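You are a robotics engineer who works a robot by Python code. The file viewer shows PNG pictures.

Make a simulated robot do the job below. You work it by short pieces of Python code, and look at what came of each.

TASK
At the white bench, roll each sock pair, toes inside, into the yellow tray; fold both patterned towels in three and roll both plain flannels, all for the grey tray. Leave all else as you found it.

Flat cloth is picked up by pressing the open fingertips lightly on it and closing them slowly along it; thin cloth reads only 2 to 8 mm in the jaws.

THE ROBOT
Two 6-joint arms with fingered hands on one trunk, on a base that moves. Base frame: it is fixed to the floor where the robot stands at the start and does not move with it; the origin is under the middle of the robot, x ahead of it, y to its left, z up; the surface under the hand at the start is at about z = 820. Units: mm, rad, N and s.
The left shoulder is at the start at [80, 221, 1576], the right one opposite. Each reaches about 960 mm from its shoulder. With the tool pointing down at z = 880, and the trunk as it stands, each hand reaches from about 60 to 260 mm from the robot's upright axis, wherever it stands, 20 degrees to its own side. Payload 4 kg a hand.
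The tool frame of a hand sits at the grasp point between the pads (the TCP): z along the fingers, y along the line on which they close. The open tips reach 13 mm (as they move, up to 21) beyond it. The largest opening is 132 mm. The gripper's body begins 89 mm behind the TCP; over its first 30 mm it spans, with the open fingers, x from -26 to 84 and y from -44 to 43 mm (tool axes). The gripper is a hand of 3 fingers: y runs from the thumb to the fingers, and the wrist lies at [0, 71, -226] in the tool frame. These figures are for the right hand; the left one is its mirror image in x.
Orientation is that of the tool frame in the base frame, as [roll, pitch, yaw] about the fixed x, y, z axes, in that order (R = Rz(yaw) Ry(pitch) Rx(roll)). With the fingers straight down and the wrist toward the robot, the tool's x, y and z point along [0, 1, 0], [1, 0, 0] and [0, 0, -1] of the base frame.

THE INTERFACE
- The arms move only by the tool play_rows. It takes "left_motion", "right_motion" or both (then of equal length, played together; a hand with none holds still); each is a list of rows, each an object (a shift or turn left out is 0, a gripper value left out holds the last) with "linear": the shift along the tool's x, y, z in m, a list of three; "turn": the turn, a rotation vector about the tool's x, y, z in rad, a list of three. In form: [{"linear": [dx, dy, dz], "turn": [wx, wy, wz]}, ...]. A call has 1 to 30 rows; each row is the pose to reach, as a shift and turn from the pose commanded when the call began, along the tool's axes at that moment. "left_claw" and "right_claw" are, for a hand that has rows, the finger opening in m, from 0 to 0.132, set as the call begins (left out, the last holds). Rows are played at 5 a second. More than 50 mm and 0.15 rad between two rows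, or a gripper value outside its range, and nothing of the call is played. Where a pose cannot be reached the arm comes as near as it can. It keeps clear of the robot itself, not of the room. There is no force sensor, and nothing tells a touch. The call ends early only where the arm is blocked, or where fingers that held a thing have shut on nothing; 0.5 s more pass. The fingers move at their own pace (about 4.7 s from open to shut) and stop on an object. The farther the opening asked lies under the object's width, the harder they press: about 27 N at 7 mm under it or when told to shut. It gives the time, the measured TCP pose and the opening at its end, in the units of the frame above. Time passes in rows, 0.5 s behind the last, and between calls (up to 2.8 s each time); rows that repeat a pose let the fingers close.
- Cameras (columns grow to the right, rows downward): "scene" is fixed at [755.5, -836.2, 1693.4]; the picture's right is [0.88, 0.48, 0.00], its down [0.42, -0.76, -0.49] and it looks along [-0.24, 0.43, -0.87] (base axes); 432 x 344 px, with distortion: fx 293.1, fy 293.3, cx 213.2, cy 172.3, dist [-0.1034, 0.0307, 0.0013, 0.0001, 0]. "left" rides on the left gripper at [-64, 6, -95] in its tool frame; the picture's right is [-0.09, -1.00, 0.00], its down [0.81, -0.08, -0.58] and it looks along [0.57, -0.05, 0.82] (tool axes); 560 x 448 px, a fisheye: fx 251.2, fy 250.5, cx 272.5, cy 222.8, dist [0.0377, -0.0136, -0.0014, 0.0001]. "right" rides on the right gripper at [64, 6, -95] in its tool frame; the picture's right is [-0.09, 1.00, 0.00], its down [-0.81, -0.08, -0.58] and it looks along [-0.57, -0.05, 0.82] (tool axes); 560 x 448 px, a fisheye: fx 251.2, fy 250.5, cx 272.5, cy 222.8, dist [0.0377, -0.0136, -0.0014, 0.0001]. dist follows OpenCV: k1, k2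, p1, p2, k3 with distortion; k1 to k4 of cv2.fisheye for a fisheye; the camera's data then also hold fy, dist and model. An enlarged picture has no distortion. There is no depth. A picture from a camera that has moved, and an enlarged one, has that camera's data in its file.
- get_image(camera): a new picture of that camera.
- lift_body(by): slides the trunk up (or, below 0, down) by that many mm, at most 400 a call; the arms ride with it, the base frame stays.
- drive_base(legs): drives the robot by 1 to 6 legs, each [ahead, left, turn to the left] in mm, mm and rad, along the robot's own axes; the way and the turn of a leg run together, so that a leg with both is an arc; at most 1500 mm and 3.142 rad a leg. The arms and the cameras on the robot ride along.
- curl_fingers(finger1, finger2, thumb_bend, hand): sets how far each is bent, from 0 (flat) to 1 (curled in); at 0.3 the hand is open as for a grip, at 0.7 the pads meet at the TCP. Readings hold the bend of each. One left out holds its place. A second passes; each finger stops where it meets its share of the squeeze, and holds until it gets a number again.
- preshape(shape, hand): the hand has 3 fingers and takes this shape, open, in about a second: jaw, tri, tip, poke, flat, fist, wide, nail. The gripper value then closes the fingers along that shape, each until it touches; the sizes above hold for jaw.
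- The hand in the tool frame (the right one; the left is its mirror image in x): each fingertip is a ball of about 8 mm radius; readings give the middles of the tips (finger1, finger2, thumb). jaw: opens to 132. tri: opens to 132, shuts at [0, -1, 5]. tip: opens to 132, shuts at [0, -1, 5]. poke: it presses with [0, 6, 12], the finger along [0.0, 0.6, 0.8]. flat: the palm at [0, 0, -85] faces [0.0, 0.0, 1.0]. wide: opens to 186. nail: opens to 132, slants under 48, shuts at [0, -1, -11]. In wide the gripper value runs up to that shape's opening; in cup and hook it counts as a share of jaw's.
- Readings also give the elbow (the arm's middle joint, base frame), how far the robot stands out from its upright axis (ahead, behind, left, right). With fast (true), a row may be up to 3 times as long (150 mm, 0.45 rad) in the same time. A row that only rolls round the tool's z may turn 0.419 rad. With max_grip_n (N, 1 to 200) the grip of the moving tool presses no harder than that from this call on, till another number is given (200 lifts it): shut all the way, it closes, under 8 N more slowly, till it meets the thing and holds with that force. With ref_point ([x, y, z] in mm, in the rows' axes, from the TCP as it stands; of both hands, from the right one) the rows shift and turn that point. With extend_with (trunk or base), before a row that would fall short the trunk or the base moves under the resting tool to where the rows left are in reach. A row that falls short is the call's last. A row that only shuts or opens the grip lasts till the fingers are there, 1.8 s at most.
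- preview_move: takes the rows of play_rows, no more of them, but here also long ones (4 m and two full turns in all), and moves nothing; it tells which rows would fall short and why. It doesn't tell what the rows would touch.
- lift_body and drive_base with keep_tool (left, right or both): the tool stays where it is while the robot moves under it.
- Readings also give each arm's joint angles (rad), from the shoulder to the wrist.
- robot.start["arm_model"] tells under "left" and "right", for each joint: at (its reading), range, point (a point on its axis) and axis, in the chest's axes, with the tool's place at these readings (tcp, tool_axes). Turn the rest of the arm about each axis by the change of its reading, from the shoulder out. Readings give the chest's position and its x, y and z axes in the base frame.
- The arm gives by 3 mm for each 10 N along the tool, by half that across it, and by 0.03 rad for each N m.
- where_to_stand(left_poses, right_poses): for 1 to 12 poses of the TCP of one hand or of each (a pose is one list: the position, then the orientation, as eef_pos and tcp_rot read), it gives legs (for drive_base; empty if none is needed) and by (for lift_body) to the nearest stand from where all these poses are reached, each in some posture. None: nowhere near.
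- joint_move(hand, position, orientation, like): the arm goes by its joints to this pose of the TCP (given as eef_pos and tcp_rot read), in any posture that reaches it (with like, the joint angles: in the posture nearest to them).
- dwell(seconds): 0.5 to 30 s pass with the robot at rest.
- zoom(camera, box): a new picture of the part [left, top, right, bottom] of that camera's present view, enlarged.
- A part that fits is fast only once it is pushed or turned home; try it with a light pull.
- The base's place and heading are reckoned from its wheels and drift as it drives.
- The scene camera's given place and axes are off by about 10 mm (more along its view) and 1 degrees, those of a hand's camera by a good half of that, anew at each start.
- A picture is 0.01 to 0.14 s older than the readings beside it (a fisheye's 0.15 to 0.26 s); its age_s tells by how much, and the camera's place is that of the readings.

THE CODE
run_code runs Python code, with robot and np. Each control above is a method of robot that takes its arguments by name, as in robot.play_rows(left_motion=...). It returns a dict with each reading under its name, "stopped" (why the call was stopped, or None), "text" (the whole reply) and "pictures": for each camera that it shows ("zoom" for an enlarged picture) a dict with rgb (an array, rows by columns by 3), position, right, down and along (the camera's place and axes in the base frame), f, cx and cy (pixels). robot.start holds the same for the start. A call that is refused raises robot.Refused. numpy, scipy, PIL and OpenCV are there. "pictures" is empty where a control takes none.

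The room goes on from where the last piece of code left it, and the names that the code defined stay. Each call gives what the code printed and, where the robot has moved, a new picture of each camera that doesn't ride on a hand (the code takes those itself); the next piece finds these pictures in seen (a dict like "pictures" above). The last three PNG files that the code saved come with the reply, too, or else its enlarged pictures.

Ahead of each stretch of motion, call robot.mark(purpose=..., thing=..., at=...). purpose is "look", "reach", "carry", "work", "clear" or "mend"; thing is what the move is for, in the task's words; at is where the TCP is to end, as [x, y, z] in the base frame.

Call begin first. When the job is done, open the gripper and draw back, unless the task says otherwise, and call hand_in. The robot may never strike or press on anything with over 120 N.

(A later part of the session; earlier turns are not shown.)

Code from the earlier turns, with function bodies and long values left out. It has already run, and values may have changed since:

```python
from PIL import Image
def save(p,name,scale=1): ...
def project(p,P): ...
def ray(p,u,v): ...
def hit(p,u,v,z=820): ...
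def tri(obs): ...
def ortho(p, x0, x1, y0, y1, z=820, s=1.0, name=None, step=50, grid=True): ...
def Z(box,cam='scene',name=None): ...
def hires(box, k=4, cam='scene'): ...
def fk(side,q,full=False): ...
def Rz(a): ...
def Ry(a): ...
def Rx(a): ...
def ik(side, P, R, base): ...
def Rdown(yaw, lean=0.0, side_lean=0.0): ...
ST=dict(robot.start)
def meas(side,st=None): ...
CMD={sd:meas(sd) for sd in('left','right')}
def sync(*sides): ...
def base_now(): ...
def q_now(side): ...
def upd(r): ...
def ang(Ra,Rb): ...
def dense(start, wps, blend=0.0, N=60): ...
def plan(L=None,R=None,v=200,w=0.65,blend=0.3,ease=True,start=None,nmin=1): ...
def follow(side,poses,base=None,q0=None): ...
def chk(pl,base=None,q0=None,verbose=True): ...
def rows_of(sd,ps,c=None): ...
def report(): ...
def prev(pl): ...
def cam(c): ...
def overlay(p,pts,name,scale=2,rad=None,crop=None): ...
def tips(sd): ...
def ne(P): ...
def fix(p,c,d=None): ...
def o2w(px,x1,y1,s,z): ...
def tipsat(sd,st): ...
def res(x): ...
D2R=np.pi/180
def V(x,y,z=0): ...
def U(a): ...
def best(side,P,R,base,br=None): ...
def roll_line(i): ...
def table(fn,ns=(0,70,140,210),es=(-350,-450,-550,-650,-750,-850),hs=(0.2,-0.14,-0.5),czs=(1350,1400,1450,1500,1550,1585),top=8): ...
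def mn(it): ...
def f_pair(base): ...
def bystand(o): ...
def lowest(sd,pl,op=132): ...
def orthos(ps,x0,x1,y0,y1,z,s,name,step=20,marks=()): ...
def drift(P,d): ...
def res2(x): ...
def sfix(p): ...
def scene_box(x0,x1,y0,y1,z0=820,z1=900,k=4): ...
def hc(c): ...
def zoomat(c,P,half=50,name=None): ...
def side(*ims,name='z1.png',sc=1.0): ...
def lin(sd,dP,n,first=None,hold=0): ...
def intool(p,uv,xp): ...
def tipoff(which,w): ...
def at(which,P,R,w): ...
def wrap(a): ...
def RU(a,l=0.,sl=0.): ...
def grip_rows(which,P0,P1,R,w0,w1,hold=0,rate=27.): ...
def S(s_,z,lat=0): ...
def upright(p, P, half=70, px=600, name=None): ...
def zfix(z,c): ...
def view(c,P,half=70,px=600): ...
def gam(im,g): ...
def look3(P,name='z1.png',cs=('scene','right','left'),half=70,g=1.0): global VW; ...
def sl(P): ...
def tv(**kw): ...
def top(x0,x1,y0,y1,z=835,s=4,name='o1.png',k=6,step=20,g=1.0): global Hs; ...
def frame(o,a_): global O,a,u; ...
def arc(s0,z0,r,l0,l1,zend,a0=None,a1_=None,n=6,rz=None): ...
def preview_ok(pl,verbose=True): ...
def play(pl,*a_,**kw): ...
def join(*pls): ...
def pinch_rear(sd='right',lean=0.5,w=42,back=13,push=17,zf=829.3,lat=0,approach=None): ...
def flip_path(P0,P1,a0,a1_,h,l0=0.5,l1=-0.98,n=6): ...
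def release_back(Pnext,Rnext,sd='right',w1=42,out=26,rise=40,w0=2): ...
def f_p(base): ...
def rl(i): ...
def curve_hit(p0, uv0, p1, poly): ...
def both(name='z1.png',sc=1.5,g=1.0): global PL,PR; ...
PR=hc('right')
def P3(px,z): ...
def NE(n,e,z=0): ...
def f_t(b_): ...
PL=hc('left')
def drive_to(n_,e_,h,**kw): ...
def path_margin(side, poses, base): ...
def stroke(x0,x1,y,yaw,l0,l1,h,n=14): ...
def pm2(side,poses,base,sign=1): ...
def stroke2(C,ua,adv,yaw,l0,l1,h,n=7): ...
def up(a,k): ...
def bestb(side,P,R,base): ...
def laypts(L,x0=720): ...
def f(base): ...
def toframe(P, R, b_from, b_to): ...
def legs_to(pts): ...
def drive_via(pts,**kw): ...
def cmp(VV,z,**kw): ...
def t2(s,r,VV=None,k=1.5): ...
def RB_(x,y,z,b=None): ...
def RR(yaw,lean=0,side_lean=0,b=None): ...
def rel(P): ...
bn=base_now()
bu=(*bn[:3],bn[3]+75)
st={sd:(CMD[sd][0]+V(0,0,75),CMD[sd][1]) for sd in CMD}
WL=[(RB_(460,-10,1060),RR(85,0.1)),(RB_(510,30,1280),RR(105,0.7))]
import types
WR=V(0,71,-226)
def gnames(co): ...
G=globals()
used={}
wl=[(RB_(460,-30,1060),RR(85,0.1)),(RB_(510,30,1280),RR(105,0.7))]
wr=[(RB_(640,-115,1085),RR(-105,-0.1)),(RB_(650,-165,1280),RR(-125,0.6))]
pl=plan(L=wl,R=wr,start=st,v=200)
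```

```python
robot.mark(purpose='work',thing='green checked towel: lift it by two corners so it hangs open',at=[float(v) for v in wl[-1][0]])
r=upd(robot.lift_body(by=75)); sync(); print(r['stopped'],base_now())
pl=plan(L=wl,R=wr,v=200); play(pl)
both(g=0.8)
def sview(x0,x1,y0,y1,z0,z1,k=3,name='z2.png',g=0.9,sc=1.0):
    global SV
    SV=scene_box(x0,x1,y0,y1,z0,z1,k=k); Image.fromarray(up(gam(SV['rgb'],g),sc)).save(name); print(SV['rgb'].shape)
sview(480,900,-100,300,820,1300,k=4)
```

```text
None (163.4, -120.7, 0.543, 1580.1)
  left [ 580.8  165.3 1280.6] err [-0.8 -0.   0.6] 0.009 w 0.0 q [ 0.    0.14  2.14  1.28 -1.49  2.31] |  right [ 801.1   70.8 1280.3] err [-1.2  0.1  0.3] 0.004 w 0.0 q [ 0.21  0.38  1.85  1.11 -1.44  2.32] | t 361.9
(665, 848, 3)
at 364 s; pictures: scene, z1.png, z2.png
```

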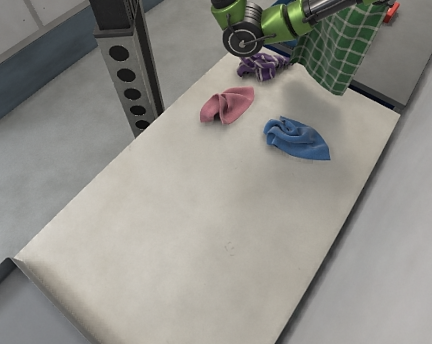

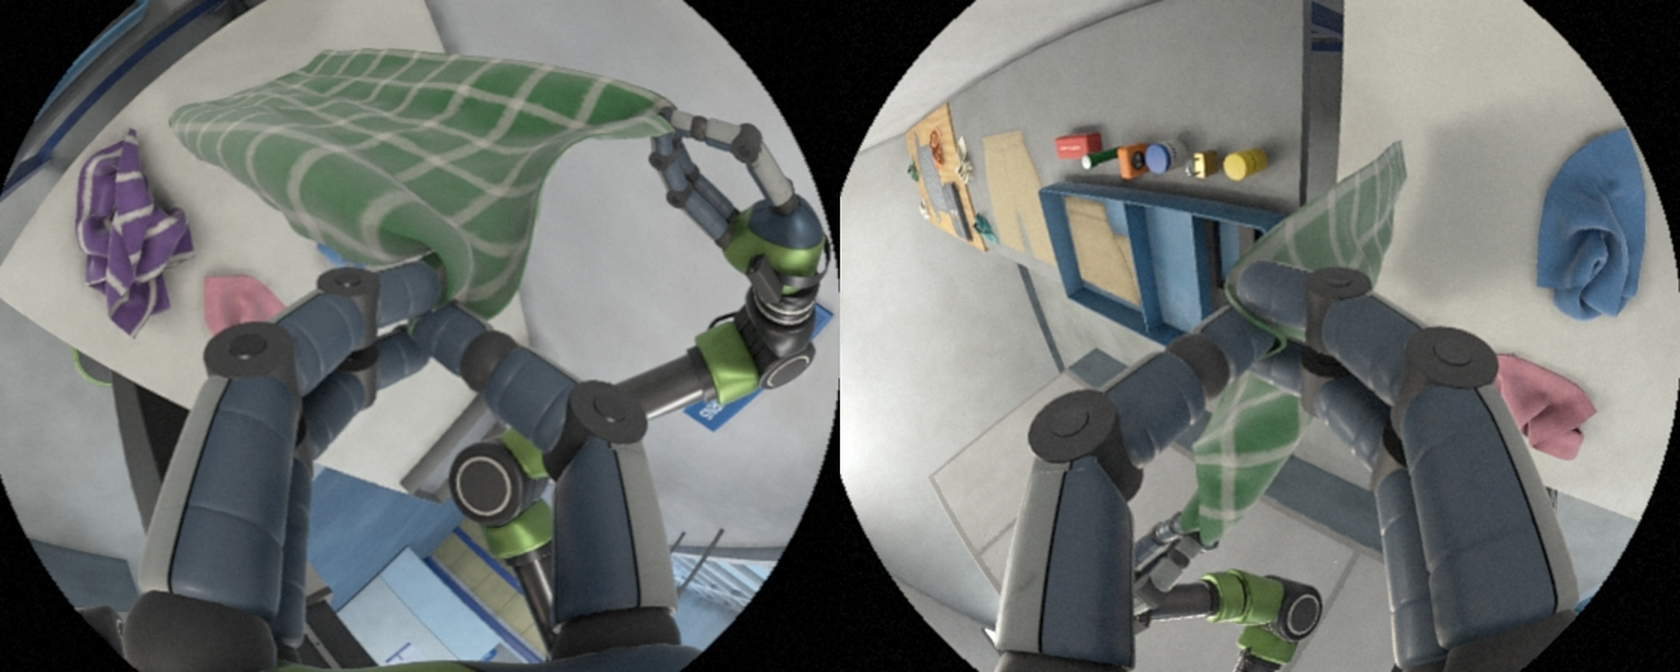

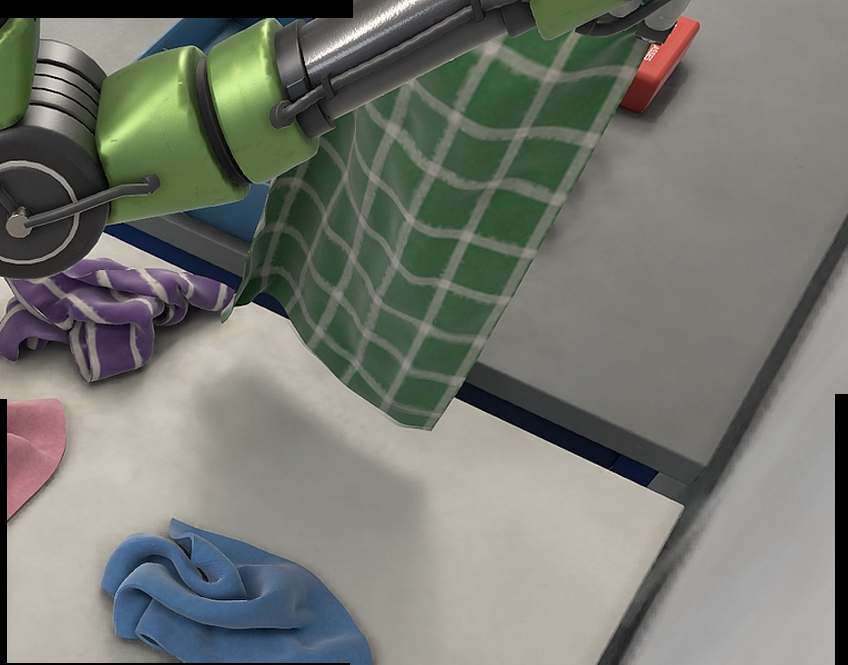

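```python
print(tri([(SV,433,430),(PL,322/1.5,50/1.5),(PR,1398/1.5-560,141/1.5)]))
print(tri([(SV,222,320),(PL,172/1.5,120/1.5)]))
print(tips('right').round(),tips('left').round())
zl=zfix(Z([90,10,480,230],'left'),'left'); Image.fromarray(up(gam(zl['rgb'],0.8),2.5)).save('z1.png'); print(zl['rgb'].shape)
```

```text
(array([813.33534277, 127.94091729, 858.95482361]), [np.float64(2.97340088046483), np.float64(3.5672261116003052), np.float64(5.339307175315218)])
(array([597.53511463, 197.35891955, 841.31218028]), [np.float64(19.071772138072383), np.float64(19.071772138072575)])
[[ 813.   69. 1274.]
 [ 789.   73. 1275.]
 [ 801.   75. 1280.]] [[ 589.  174. 1276.]
 [ 574.  156. 1276.]
 [ 586.  160. 1283.]]
(560, 560, 3)
at 365 s; pictures: z1.png
```

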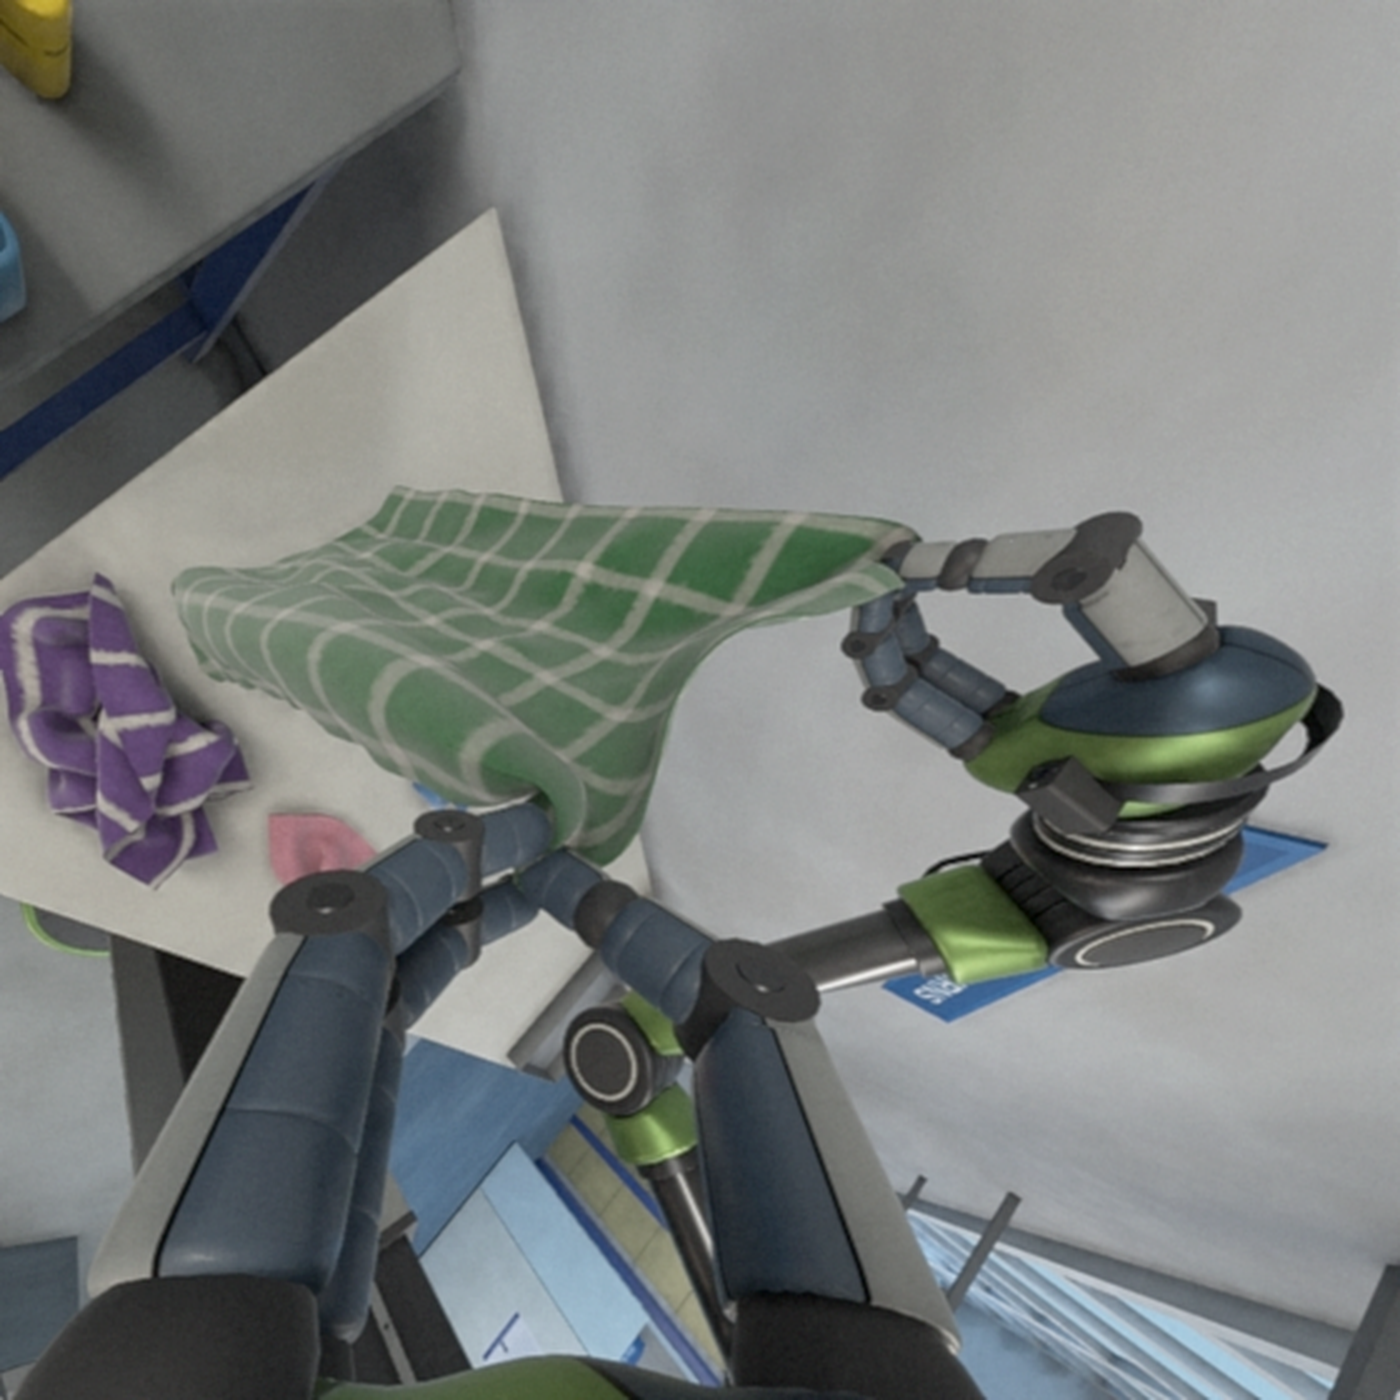

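```python
for cz in(1500,1540,1580):
    b=(0,0,0,cz); print('chest',cz)
    pts=[V(760,0,1300),V(650,0,1230),V(520,0,1110),V(380,0,980),V(450,0,930),V(520,0,860)]
    for sd,y,opts in(('left',143,[(100,0.7),(100,0.3),(100,0),(120,0.3)]),('right',-143,[(-135,0.6),(-150,0.6),(-150,0.2),(-150,-0.2)])):
        for yaw,l in opts:
            print('  ',sd,yaw,l,[round(float(bestb(sd,P+V(0,y),Rdown(yaw*D2R,l),b)),2) for P in pts])
    for yaw in(110,135,150,160):
        print('   second fold',yaw,[round(float(bestb('left',P+V(0,145),Rdown(yaw*D2R,l),b)),2) for P,l in((V(680,0,833),0),(V(640,0,833),0),(V(510,0,950),-0.2),(V(380,0,860),-0.5),(V(380,0,840),0.5))])
```

```text
chest 1500
   left 100 0.7 [0.36, 0.31, 0.27, 0.2, 0.3, 0.4]
   left 100 0.3 [0.23, 0.13, 0.16, 0.29, 0.4, 0.54]
   left 100 0 [0.14, -0.01, 0.04, 0.3, 0.41, 0.59]
   left 120 0.3 [0.39, 0.31, 0.39, 0.4, 0.69, 0.85]
   right -135 0.6 [0.5, 0.48, 0.38, 0.44, 0.71, 1.03]
   right -150 0.6 [0.27, 0.27, 0.3, 0.39, 0.64, 0.94]
   right -150 0.2 [0.2, 0.16, 0.22, 0.3, 0.45, 0.58]
   right -150 -0.2 [0.22, 0.13, 0.15, 0.14, 0.21, 0.28]
   second fold 110 [-1.0, 0.52, 0.42, 0.54, 0.55]
   second fold 135 [0.37, 0.7, 0.48, 0.33, 0.71]
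   second fold 150 [0.48, 0.51, 0.22, 0.1, 0.63]
   second fold 160 [0.29, 0.23, 0.04, -0.05, 0.6]
chest 1540
   left 100 0.7 [0.38, 0.33, 0.29, 0.22, 0.32, 0.44]
   left 100 0.3 [0.27, 0.18, 0.22, 0.36, 0.46, 0.61]
   left 100 0 [0.19, 0.05, 0.13, 0.4, 0.5, 0.68]
   left 120 0.3 [0.44, 0.37, 0.47, 0.51, 0.78, 0.91]
   right -135 0.6 [0.57, 0.57, 0.47, 0.56, 0.83, 1.07]
   right -150 0.6 [0.32, 0.34, 0.39, 0.51, 0.74, 0.99]
   right -150 0.2 [0.23, 0.2, 0.27, 0.41, 0.52, 0.69]
   right -150 -0.2 [0.23, 0.18, 0.17, 0.16, 0.23, 0.31]
   second fold 110 [-1.0, -1.0, 0.52, 0.66, 0.59]
   second fold 135 [-1.0, 0.43, 0.52, 0.35, 0.76]
   second fold 150 [-1.0, 0.52, 0.24, 0.11, 0.68]
   second fold 160 [-1.0, 0.31, 0.05, -0.05, 0.66]
chest 1580
   left 100 0.7 [0.39, 0.34, 0.3, 0.24, 0.35, -1.0]
   left 100 0.3 [0.31, 0.22, 0.28, 0.42, 0.52, 0.69]
   left 100 0 [0.24, 0.12, 0.21, 0.49, 0.59, 0.79]
   left 120 0.3 [0.49, 0.43, 0.55, 0.63, 0.84, 0.91]
   right -135 0.6 [0.64, 0.66, 0.57, 0.65, 0.87, 0.86]
   right -150 0.6 [0.38, 0.41, 0.49, 0.56, 0.78, 0.96]
   right -150 0.2 [0.26, 0.24, 0.31, 0.51, 0.6, 0.82]
   right -150 -0.2 [0.24, 0.2, 0.19, 0.18, 0.25, 0.35]
   second fold 110 [-1.0, -1.0, 0.63, 0.76, 0.64]
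   second fold 135 [-1.0, -1.0, 0.55, 0.36, 0.82]
   second fold 150 [-1.0, -1.0, 0.26, 0.11, 0.75]
   second fold 160 [-1.0, -1.0, 0.06, -0.05, 0.52]
at 365 s; pictures: none, as the robot has not moved
```

```python
robot.mark(purpose='carry',thing='green checked towel, to the free part of the bench',at=[float(v) for v in NE(800,-590,1300)])
pl=plan(L=[(RB_(550,25,1335),RR(102,0.7))],R=[(RB_(625,-235,1335),RR(-135,0.6))],v=150); play(pl)
drive_via([(100,-590,-0.14)])
pl=plan(L=[(RB_(740,142,1290),RR(100,0.6))],R=[(RB_(740,-142,1290),RR(-148,0.6))],v=200); play(pl)
both(g=0.8); sview(550,900,-850,-400,820,1290,k=2,sc=1.3)
```

```text
left [ 618.2  180.  1336.2] err [-0.3 -1.7  1.2] 0.005 w 0.0 q [-0.01  0.34  2.05  1.3  -1.55  2.41] |  right [ 815.    -2.1 1335.7] err [-2.   0.1  0.7] 0.004 w 0.0 q [ 0.34  0.4   2.03  1.06 -1.5   2.51] | t 367.2
drive None [15.9, -605.6, -0.111] [ 100. -598.] 371.2
  left [ 765.3 -551.1 1290.8] err [-1.8 -4.7  0.8] 0.011 w 0.0 q [ 0.16  0.81  1.13  1.32 -1.66  1.93] |  right [ 734.9 -824.3 1290.2] err [-0.7  4.4  0.2] 0.009 w 0.0 q [ 0.03  0.46  1.76  0.66 -1.07  2.62] | t 373.7
(594, 696, 3)
at 375 s; pictures: scene, z1.png, z2.png
```

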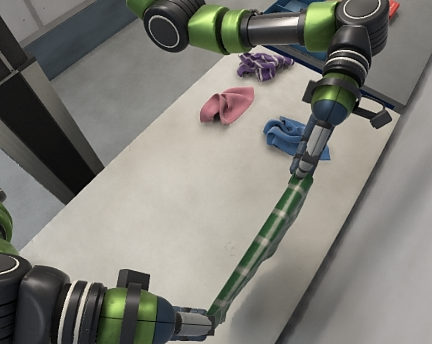

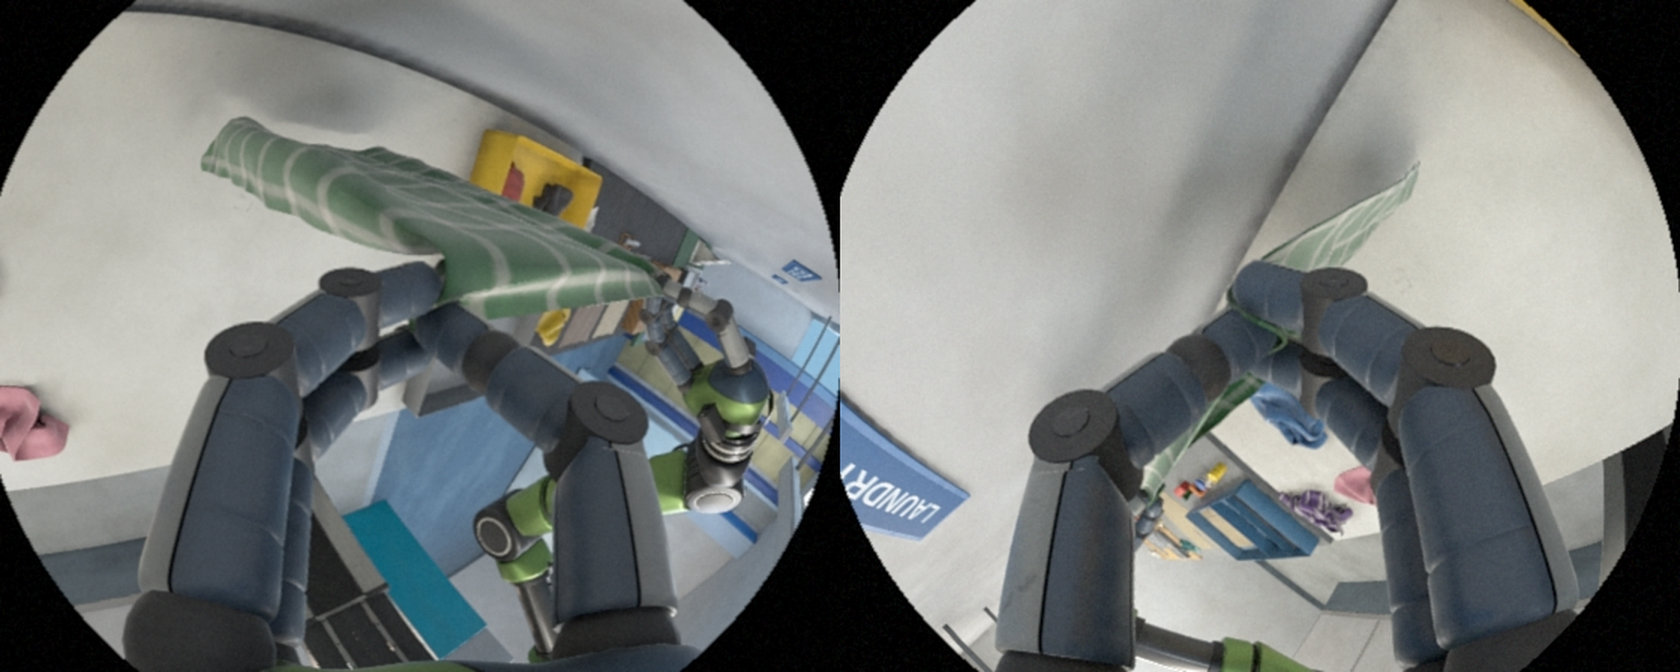

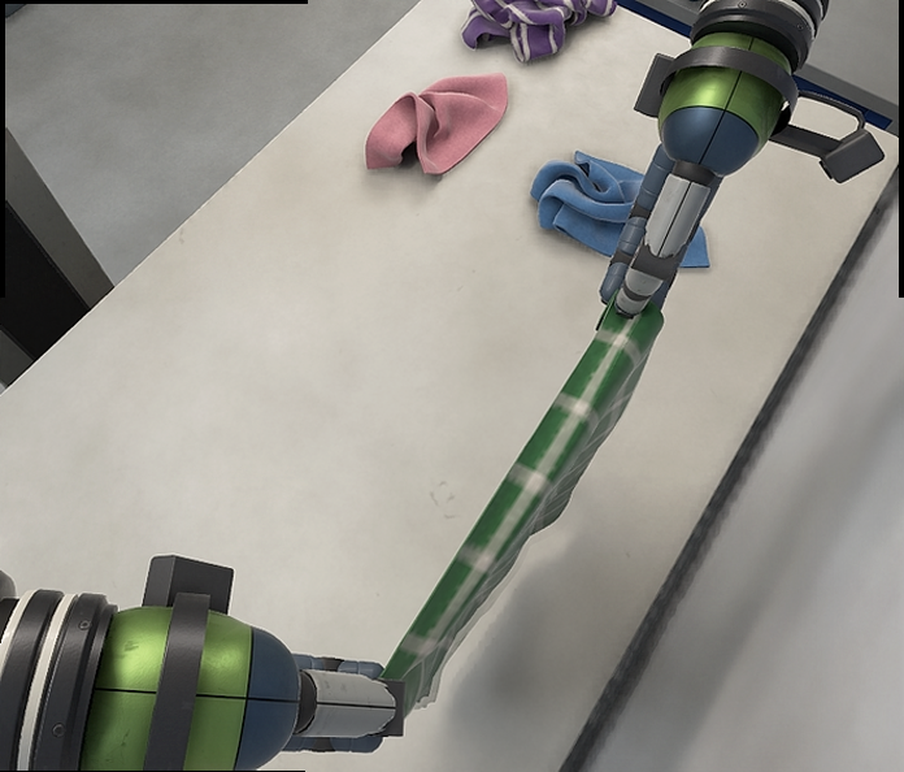

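```python
zl=zfix(Z([110,40,330,216],'left'),'left'); Image.fromarray(up(gam(zl['rgb'],0.9),2)).save('z1.png')
orthos([zl,PR],650,900,-900,-420,z=868,s=2,name='o1.png',step=50,marks=[meas('left')[0],meas('right')[0]])
for yaw,l,s_ in((100,0,0),(80,0,0.3),(80,-0.3,0.3),(70,0,0.6),(100,-0.3,0.4),(60,-0.3,0.6),(120,-0.4,0.3)):
    print(yaw,l,s_,[round(float(bestb('left',P+V(0,135),Rdown(yaw*D2R,l,s_),(0,0,0,1580))),2) for P in [V(740,0,1290),V(650,0,1230),V(520,0,1110),V(380,0,980)]])
```

```text
100 0 0 [0.21, 0.13, 0.22, 0.5]
80 0 0.3 [0.14, 0.1, 0.22, 0.53]
80 -0.3 0.3 [0.09, 0.04, 0.22, 0.55]
70 0 0.6 [0.2, 0.19, 0.33, 0.58]
100 -0.3 0.4 [0.25, 0.22, 0.43, 0.55]
60 -0.3 0.6 [0.09, 0.08, 0.28, 0.55]
120 -0.4 0.3 [0.29, 0.21, 0.36, 0.57]
at 376 s; pictures: z1.png, o1.png
```

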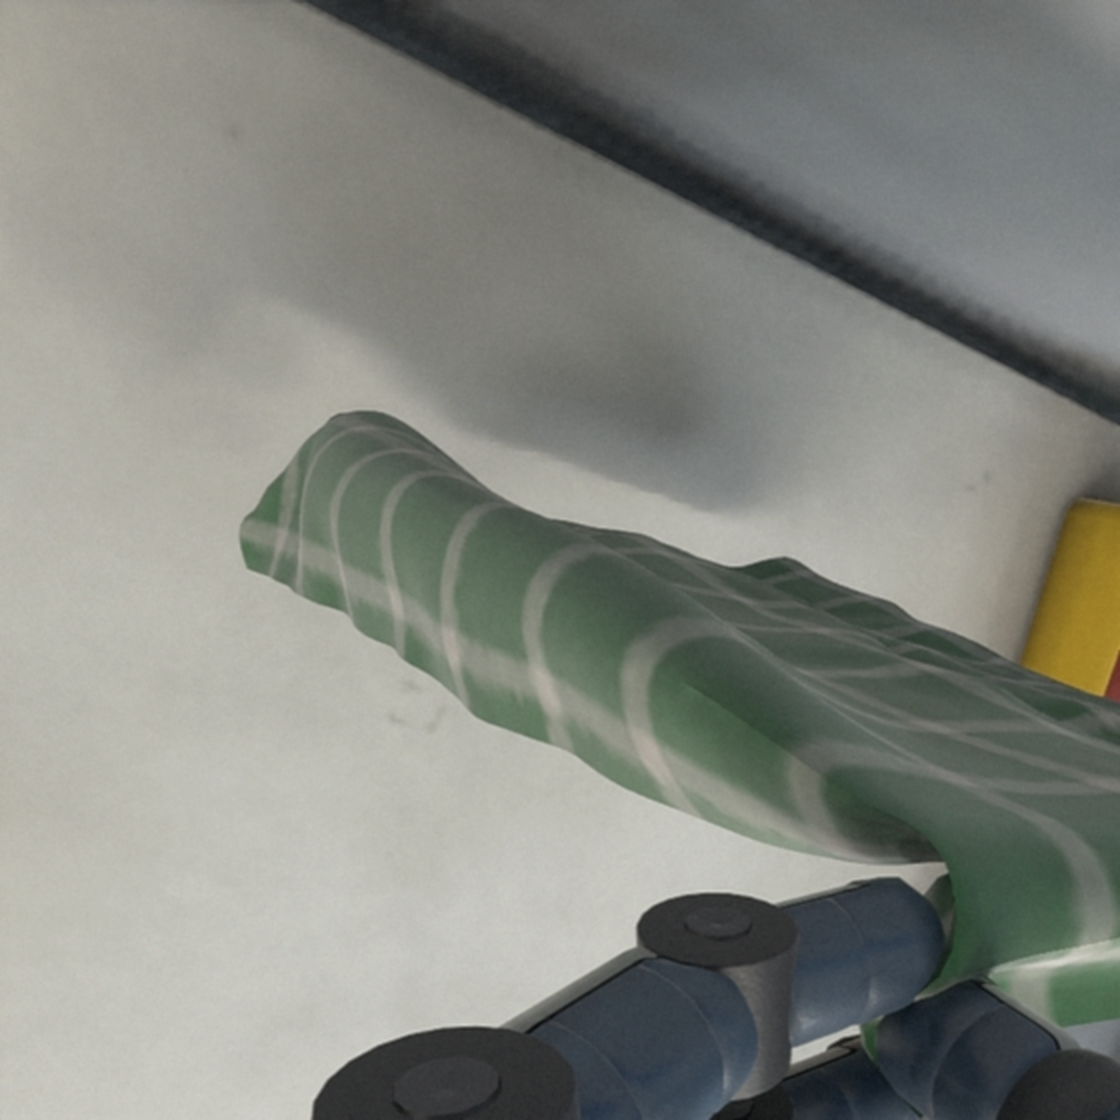

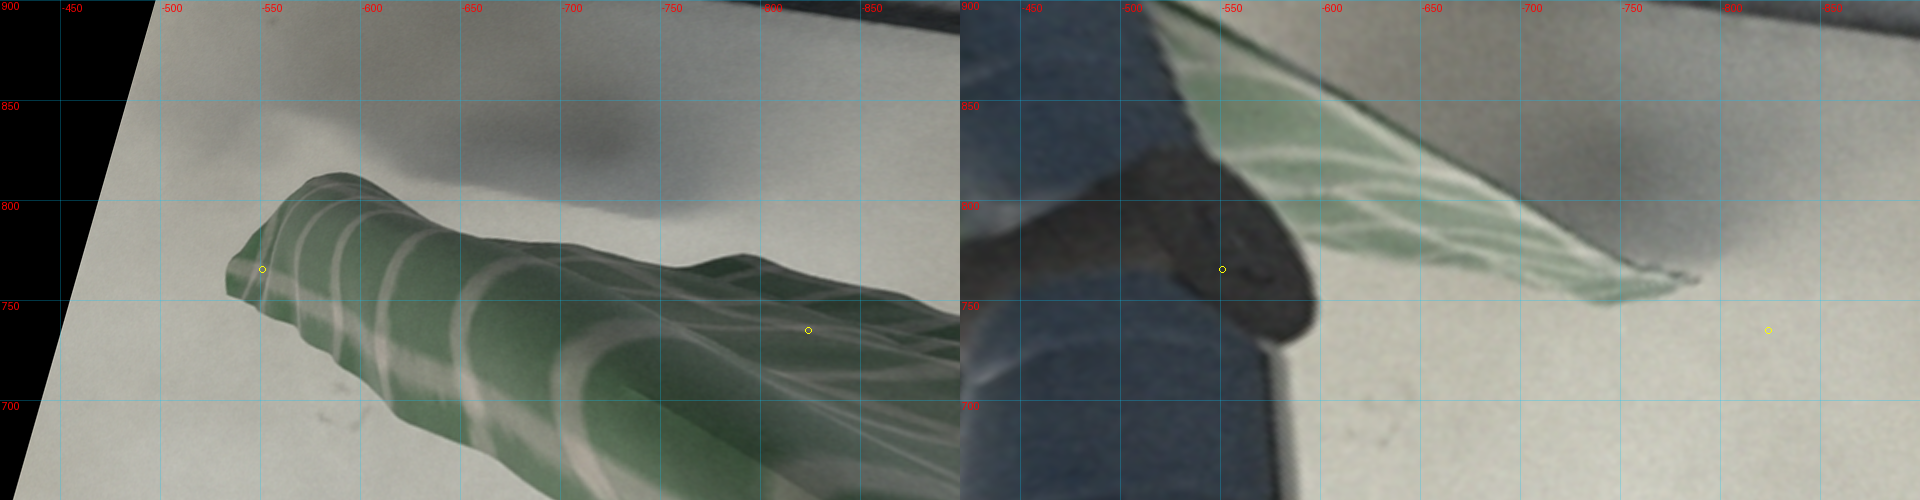

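```python
hw=135.5
robot.mark(purpose='work',thing='green checked towel: lay it flat on the bench',at=[float(v) for v in RB_(370,0,990)])
wl=[(RB_(685,hw,1243),RR(100,0.4,0.1)),(RB_(530,hw,1120),RR(98,0.1,0.2)),(RB_(370,hw,990),RR(95,-0.2,0.15))]
wr=[(RB_(685,-hw,1243),RR(-148,0.55)),(RB_(530,-hw,1120),RR(-148,0.45)),(RB_(370,-hw,990),RR(-150,0.35))]
pl=plan(L=wl,R=wr,v=160); chk(pl); play(pl)
both(g=0.8); sview(330,760,-880,-440,820,990,k=3,sc=1.3)
```

```text
left rows 18 min margin 0.30 at 6 [ 0.07  0.32  1.78  0.93 -1.71  1.95] end [-0.25 -0.33  2.04  0.43 -1.43  1.84] max dq 0.15 elbow zmin 1203
right rows 18 min margin 0.39 at 2 [ 0.03  0.35  1.84  0.64 -1.08  2.61] end [-0.08 -0.58  2.07  0.71 -0.6   2.29] max dq 0.07 elbow zmin 1203
  left [ 398.3 -515.2  991.8] err [-0.3 -3.3  1.8] 0.014 w 0.0 q [-0.24 -0.33  2.04  0.45 -1.43  1.83] |  right [ 368.8 -778.5  991.3] err [0.2 2.8 1.3] 0.006 w 0.0 q [-0.11 -0.58  2.06  0.69 -0.58  2.32] | t 380.2
(685, 742, 3)
at 380 s; pictures: scene, z1.png, z2.png
```

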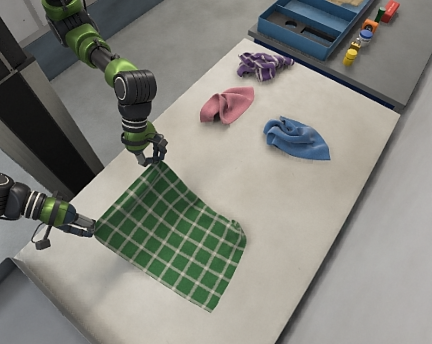

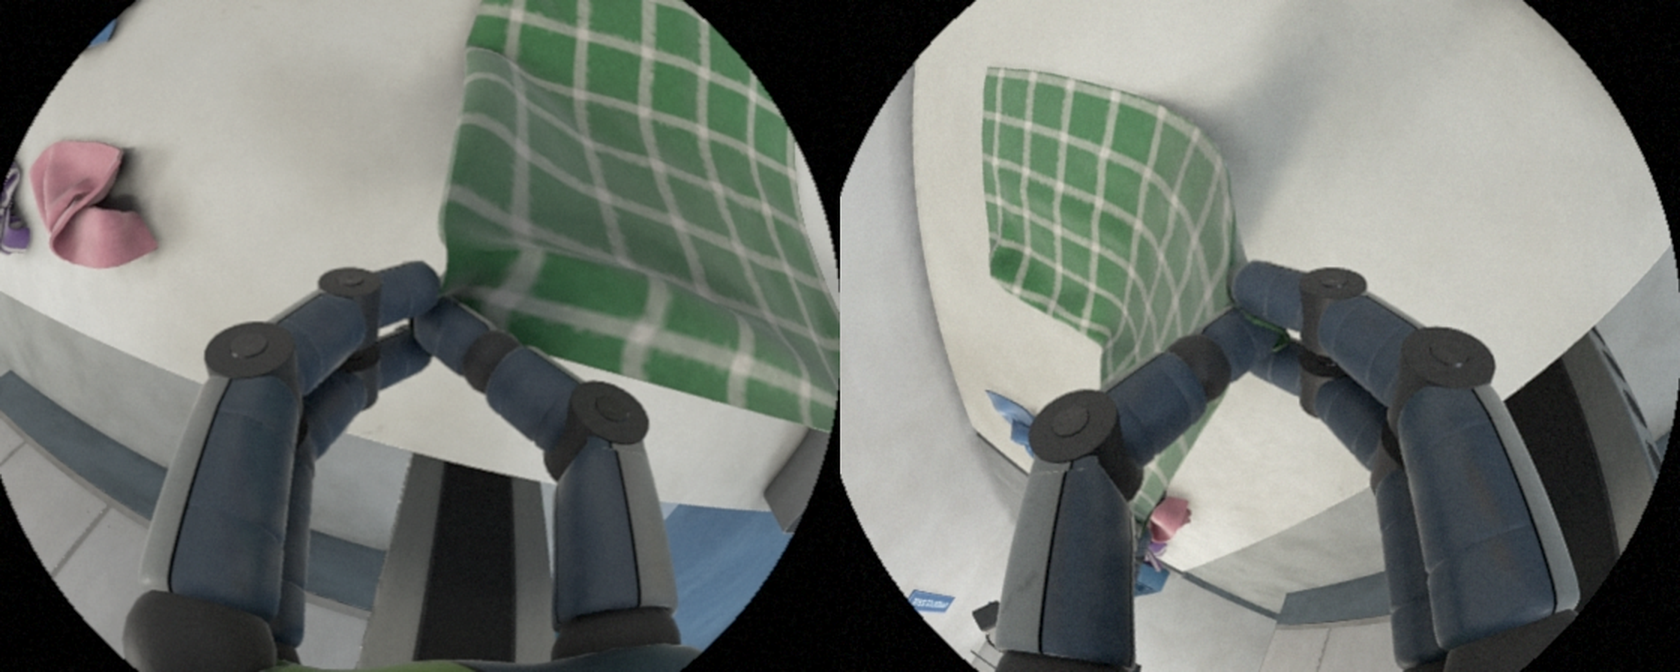

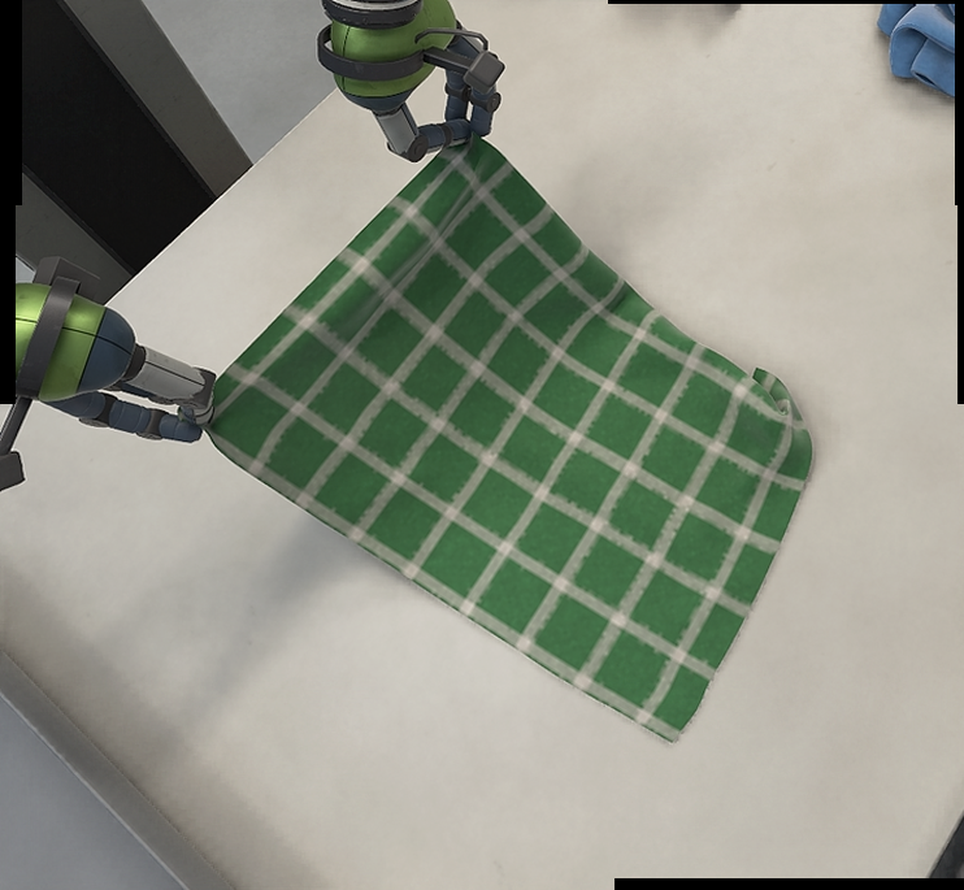

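```python
Hs=scene_box(380,760,-900,-440,820,830,k=5)
orthos([Hs,hc('right')],380,780,-900,-440,z=823,s=2.1,name='o1.png',step=20,marks=[meas('left')[0],meas('right')[0]])
look3(V(720,-570,835),'z1.png',half=70,g=0.85)
v1=view('left',meas('left')[0],45); v2=view('right',meas('right')[0],45); v3=view('scene',meas('left')[0],45); side(*[gam(v['rgb'],0.8) for v in(v1,v3,v2)],name='z2.png')
```

```text
at 380 s; pictures: o1.png, z1.png, z2.png
```

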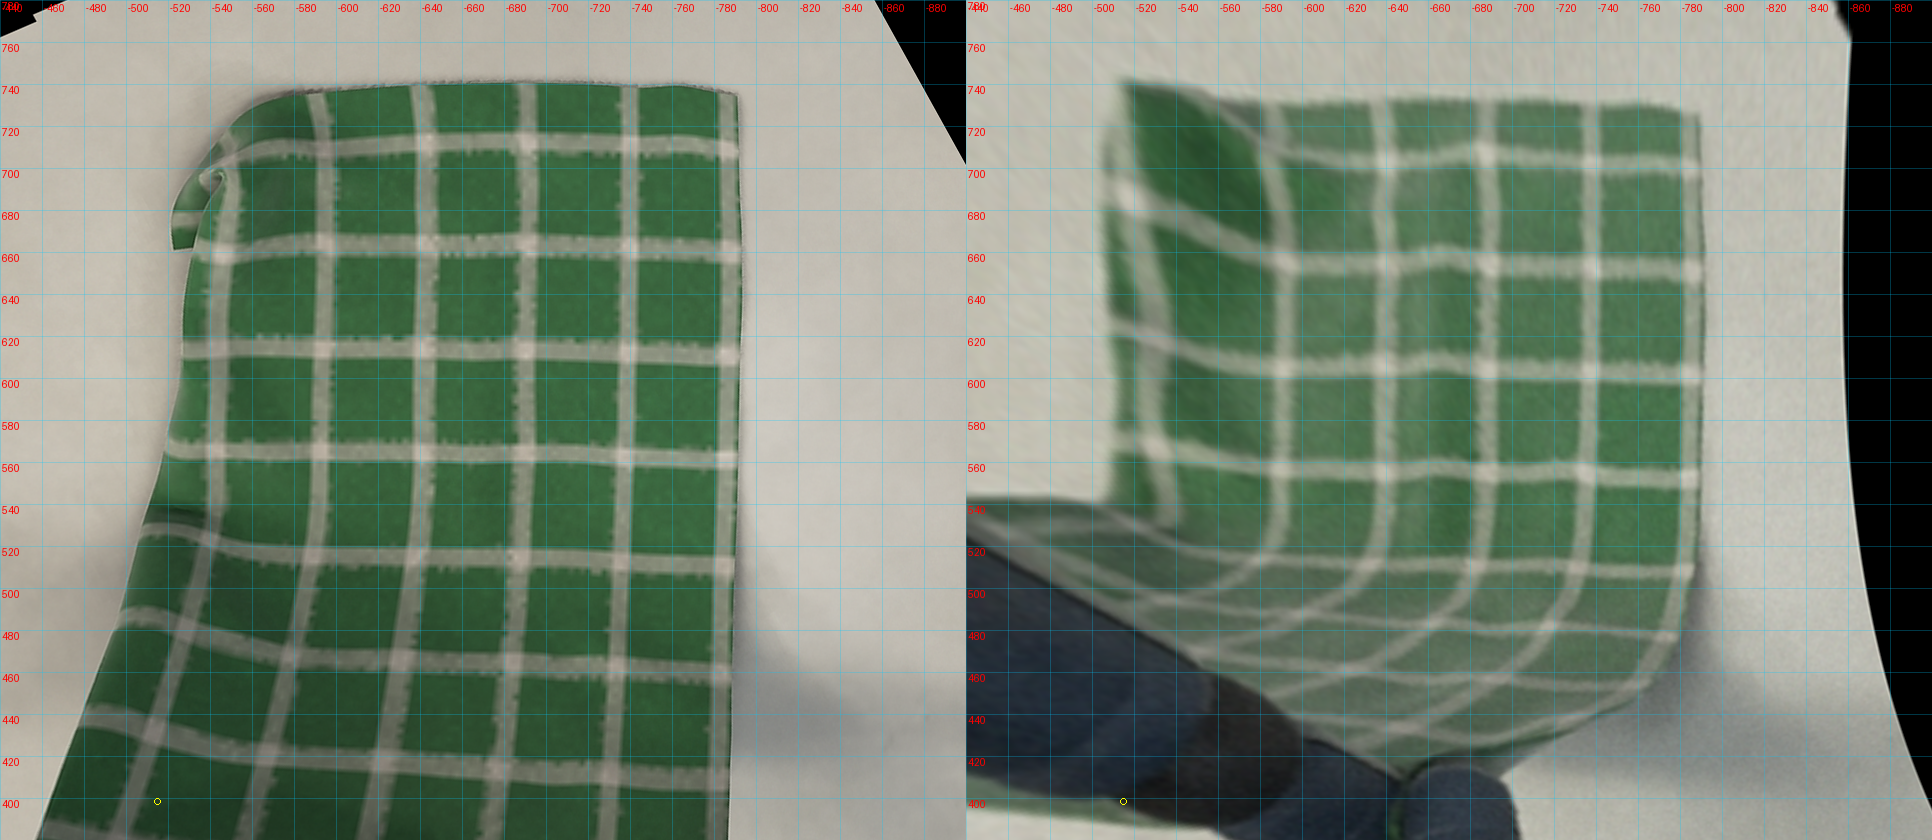

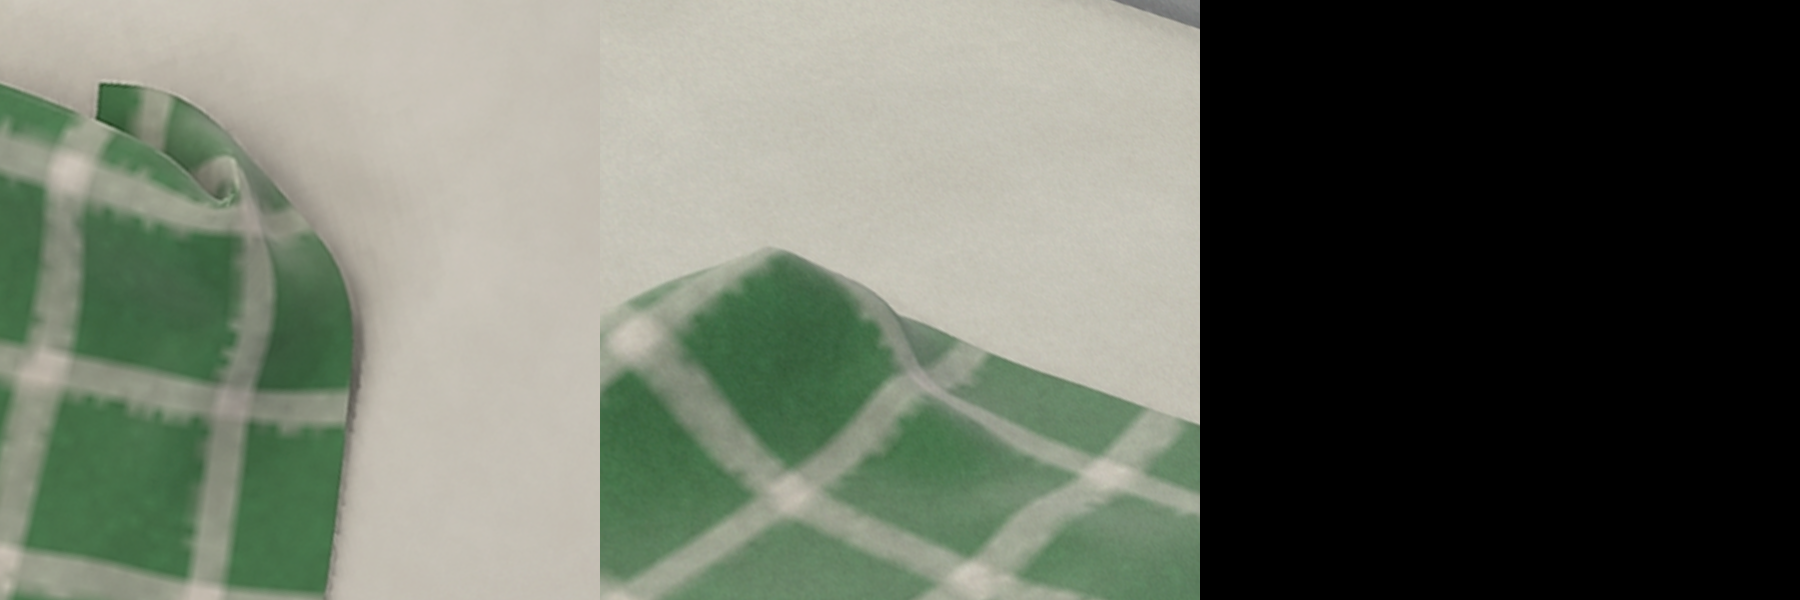

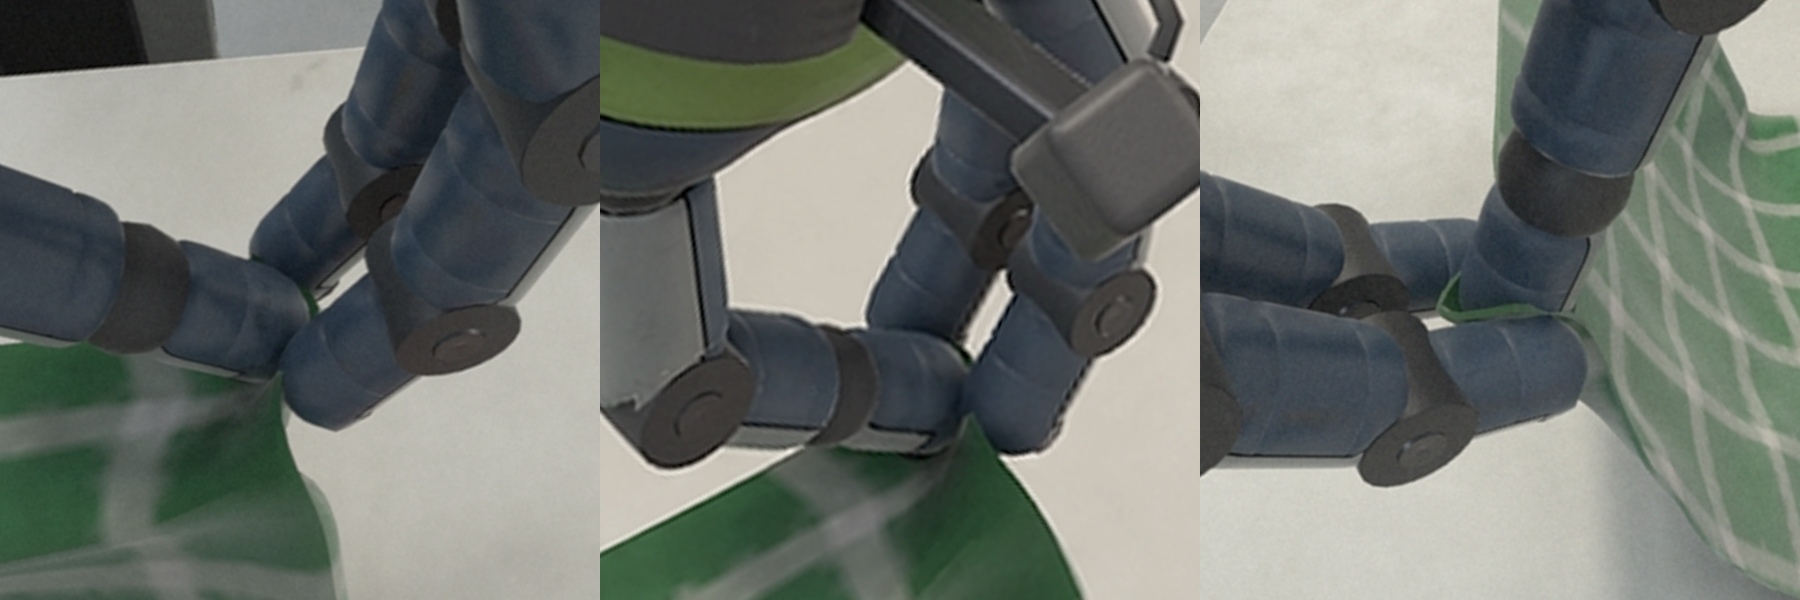

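```python
for y in(135,290):
  print('y',y)
  for yaw,l,s_ in((95,-0.5,0),(95,-0.8,0),(95,-0.8,0.3),(95,-1.1,0),(120,-0.7,0),(120,-0.7,0.3),(70,-0.8,0),(70,-0.8,0.3),(50,-0.9,0)):
    R_=Rdown(yaw*D2R,l,s_)
    print('  ',yaw,l,s_,R_[:,2].round(2),(-R_[:,0]).round(2),[round(float(bestb('left',P+V(0,y),R_,(0,0,0,1580))),2) for P in [V(700,0,1260),V(600,0,1250),V(520,0,1240),V(480,0,1110),V(380,0,980)]])
print([round(float(bestb('right',P+V(0,22),Rdown(-148*D2R,0.5),(0,0,0,1580))),2) for P in [V(700,0,1260),V(600,0,1250),V(520,0,1240),V(480,0,1110),V(380,0,980)]])
print([round(float(bestb('right',P+V(0,22),Rdown(-125*D2R,0.6),(0,0,0,1580))),2) for P in [V(700,0,1260),V(600,0,1250),V(520,0,1240),V(480,0,1110),V(380,0,980)]])
```

```text
y 135
   95 -0.5 0 [-0.04  0.48 -0.88] [ 1.    0.09 -0.  ] [0.05, -0.15, -0.25, 0.05, 0.4]
   95 -0.8 0 [-0.06  0.71 -0.7 ] [ 1.    0.09 -0.  ] [0.07, -0.17, -0.28, 0.0, 0.31]
   95 -0.8 0.3 [ 0.23  0.71 -0.67] [ 0.97 -0.13  0.21] [0.12, -0.05, -0.14, 0.18, 0.5]
   95 -1.1 0 [-0.08  0.89 -0.45] [ 1.    0.09 -0.  ] [0.16, -0.14, -0.27, -0.02, 0.24]
   120 -0.7 0 [-0.32  0.56 -0.76] [ 0.87  0.5  -0.  ] [0.2, -0.1, -0.23, 0.05, 0.34]
   120 -0.7 0.3 [-0.05  0.68 -0.73] [0.92 0.31 0.23] [0.19, -0.02, -0.12, 0.17, 0.48]
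   70 -0.8 0 [ 0.25  0.67 -0.7 ] [ 0.94 -0.34 -0.  ] [-0.03, -0.22, -0.31, 0.0, 0.34]
   70 -0.8 0.3 [ 0.51  0.54 -0.67] [ 0.83 -0.53  0.21] [0.06, -0.08, -0.14, 0.23, 0.61]
   50 -0.9 0 [ 0.5   0.6  -0.62] [ 0.77 -0.64 -0.  ] [-0.04, -0.19, -0.27, 0.07, 0.41]
y 290
   95 -0.5 0 [-0.04  0.48 -0.88] [ 1.    0.09 -0.  ] [-0.03, -0.24, -0.34, -0.04, 0.31]
   95 -0.8 0 [-0.06  0.71 -0.7 ] [ 1.    0.09 -0.  ] [0.0, -0.21, -0.31, -0.0, 0.35]
   95 -0.8 0.3 [ 0.23  0.71 -0.67] [ 0.97 -0.13  0.21] [0.08, -0.07, -0.14, 0.22, 0.62]
   95 -1.1 0 [-0.08  0.89 -0.45] [ 1.    0.09 -0.  ] [0.07, -0.13, -0.23, 0.04, 0.34]
   120 -0.7 0 [-0.32  0.56 -0.76] [ 0.87  0.5  -0.  ] [0.11, -0.15, -0.27, 0.01, 0.34]
   120 -0.7 0.3 [-0.05  0.68 -0.73] [0.92 0.31 0.23] [0.14, -0.04, -0.14, 0.19, 0.57]
   70 -0.8 0 [ 0.25  0.67 -0.7 ] [ 0.94 -0.34 -0.  ] [-0.08, -0.25, -0.33, 0.02, 0.41]
   70 -0.8 0.3 [ 0.51  0.54 -0.67] [ 0.83 -0.53  0.21] [0.02, -0.1, -0.16, 0.25, 0.55]
   50 -0.9 0 [ 0.5   0.6  -0.62] [ 0.77 -0.64 -0.  ] [-0.05, -0.18, -0.24, 0.14, 0.57]
[0.11, 0.02, -0.06, -0.09, -1.0]
[0.62, 0.51, 0.38, 0.55, 0.74]
at 380 s; pictures: none, as the robot has not moved
```

```python
for yaw,l,s_ in((105,-0.7,0.3),(120,-0.7,0.3),(120,-0.8,0.5),(135,-0.8,0.4),(105,-1.0,0.3)):
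    R_=Rdown(yaw*D2R,l,s_)
    print('  ',yaw,l,s_,R_[:,2].round(2),(-R_[:,0]).round(2),[round(float(bestb('left',P+V(0,135),R_,(0,0,0,1580))),2) for P in [V(420,0,1000),V(510,0,1060),V(620,0,1150),V(690,0,1210),V(740,0,1270)]])
wl=[(RB_(490,hw,1050),RR(105,-0.8,0.3)),(RB_(620,hw,1150),RR(108,-0.85,0.3)),(RB_(740,hw,1275),RR(108,-0.85,0.25))]
wr=[(RB_(490,-hw+2,1050),RR(-148,0.4)),(RB_(620,-hw+2,1150),RR(-148,0.45)),(RB_(740,-hw+2,1275),RR(-148,0.5))]
pl=plan(L=wl,R=wr,v=170); chk(pl); print(preview_ok(pl))
```

```text
105 -0.7 0.3 [ 0.13  0.67 -0.73] [0.97 0.06 0.23] [0.48, 0.35, 0.24, 0.23, 0.24]
   120 -0.7 0.3 [-0.05  0.68 -0.73] [0.92 0.31 0.23] [0.44, 0.34, 0.26, 0.27, 0.31]
   120 -0.8 0.5 [ 0.1   0.78 -0.61] [0.93 0.14 0.33] [0.49, 0.4, 0.32, 0.32, 0.33]
   135 -0.8 0.4 [-0.19  0.74 -0.64] [0.85 0.45 0.27] [0.38, 0.31, 0.27, 0.33, 0.22]
   105 -1.0 0.3 [ 0.08  0.85 -0.52] [0.99 0.01 0.16] [0.34, 0.27, 0.21, 0.23, 0.27]
left rows 17 min margin 0.19 at 12 [-0.36  0.73  1.18 -0.24 -1.82  1.98] end [-0.32  1.02  0.82 -0.23 -1.76  1.98] max dq 0.14 elbow zmin 1203
right rows 17 min margin 0.36 at 16 [ 0.01  0.51  1.68  0.58 -1.13  2.64] end [ 0.01  0.51  1.68  0.58 -1.13  2.64] max dq 0.08 elbow zmin 1203
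True
at 380 s; pictures: scene
```

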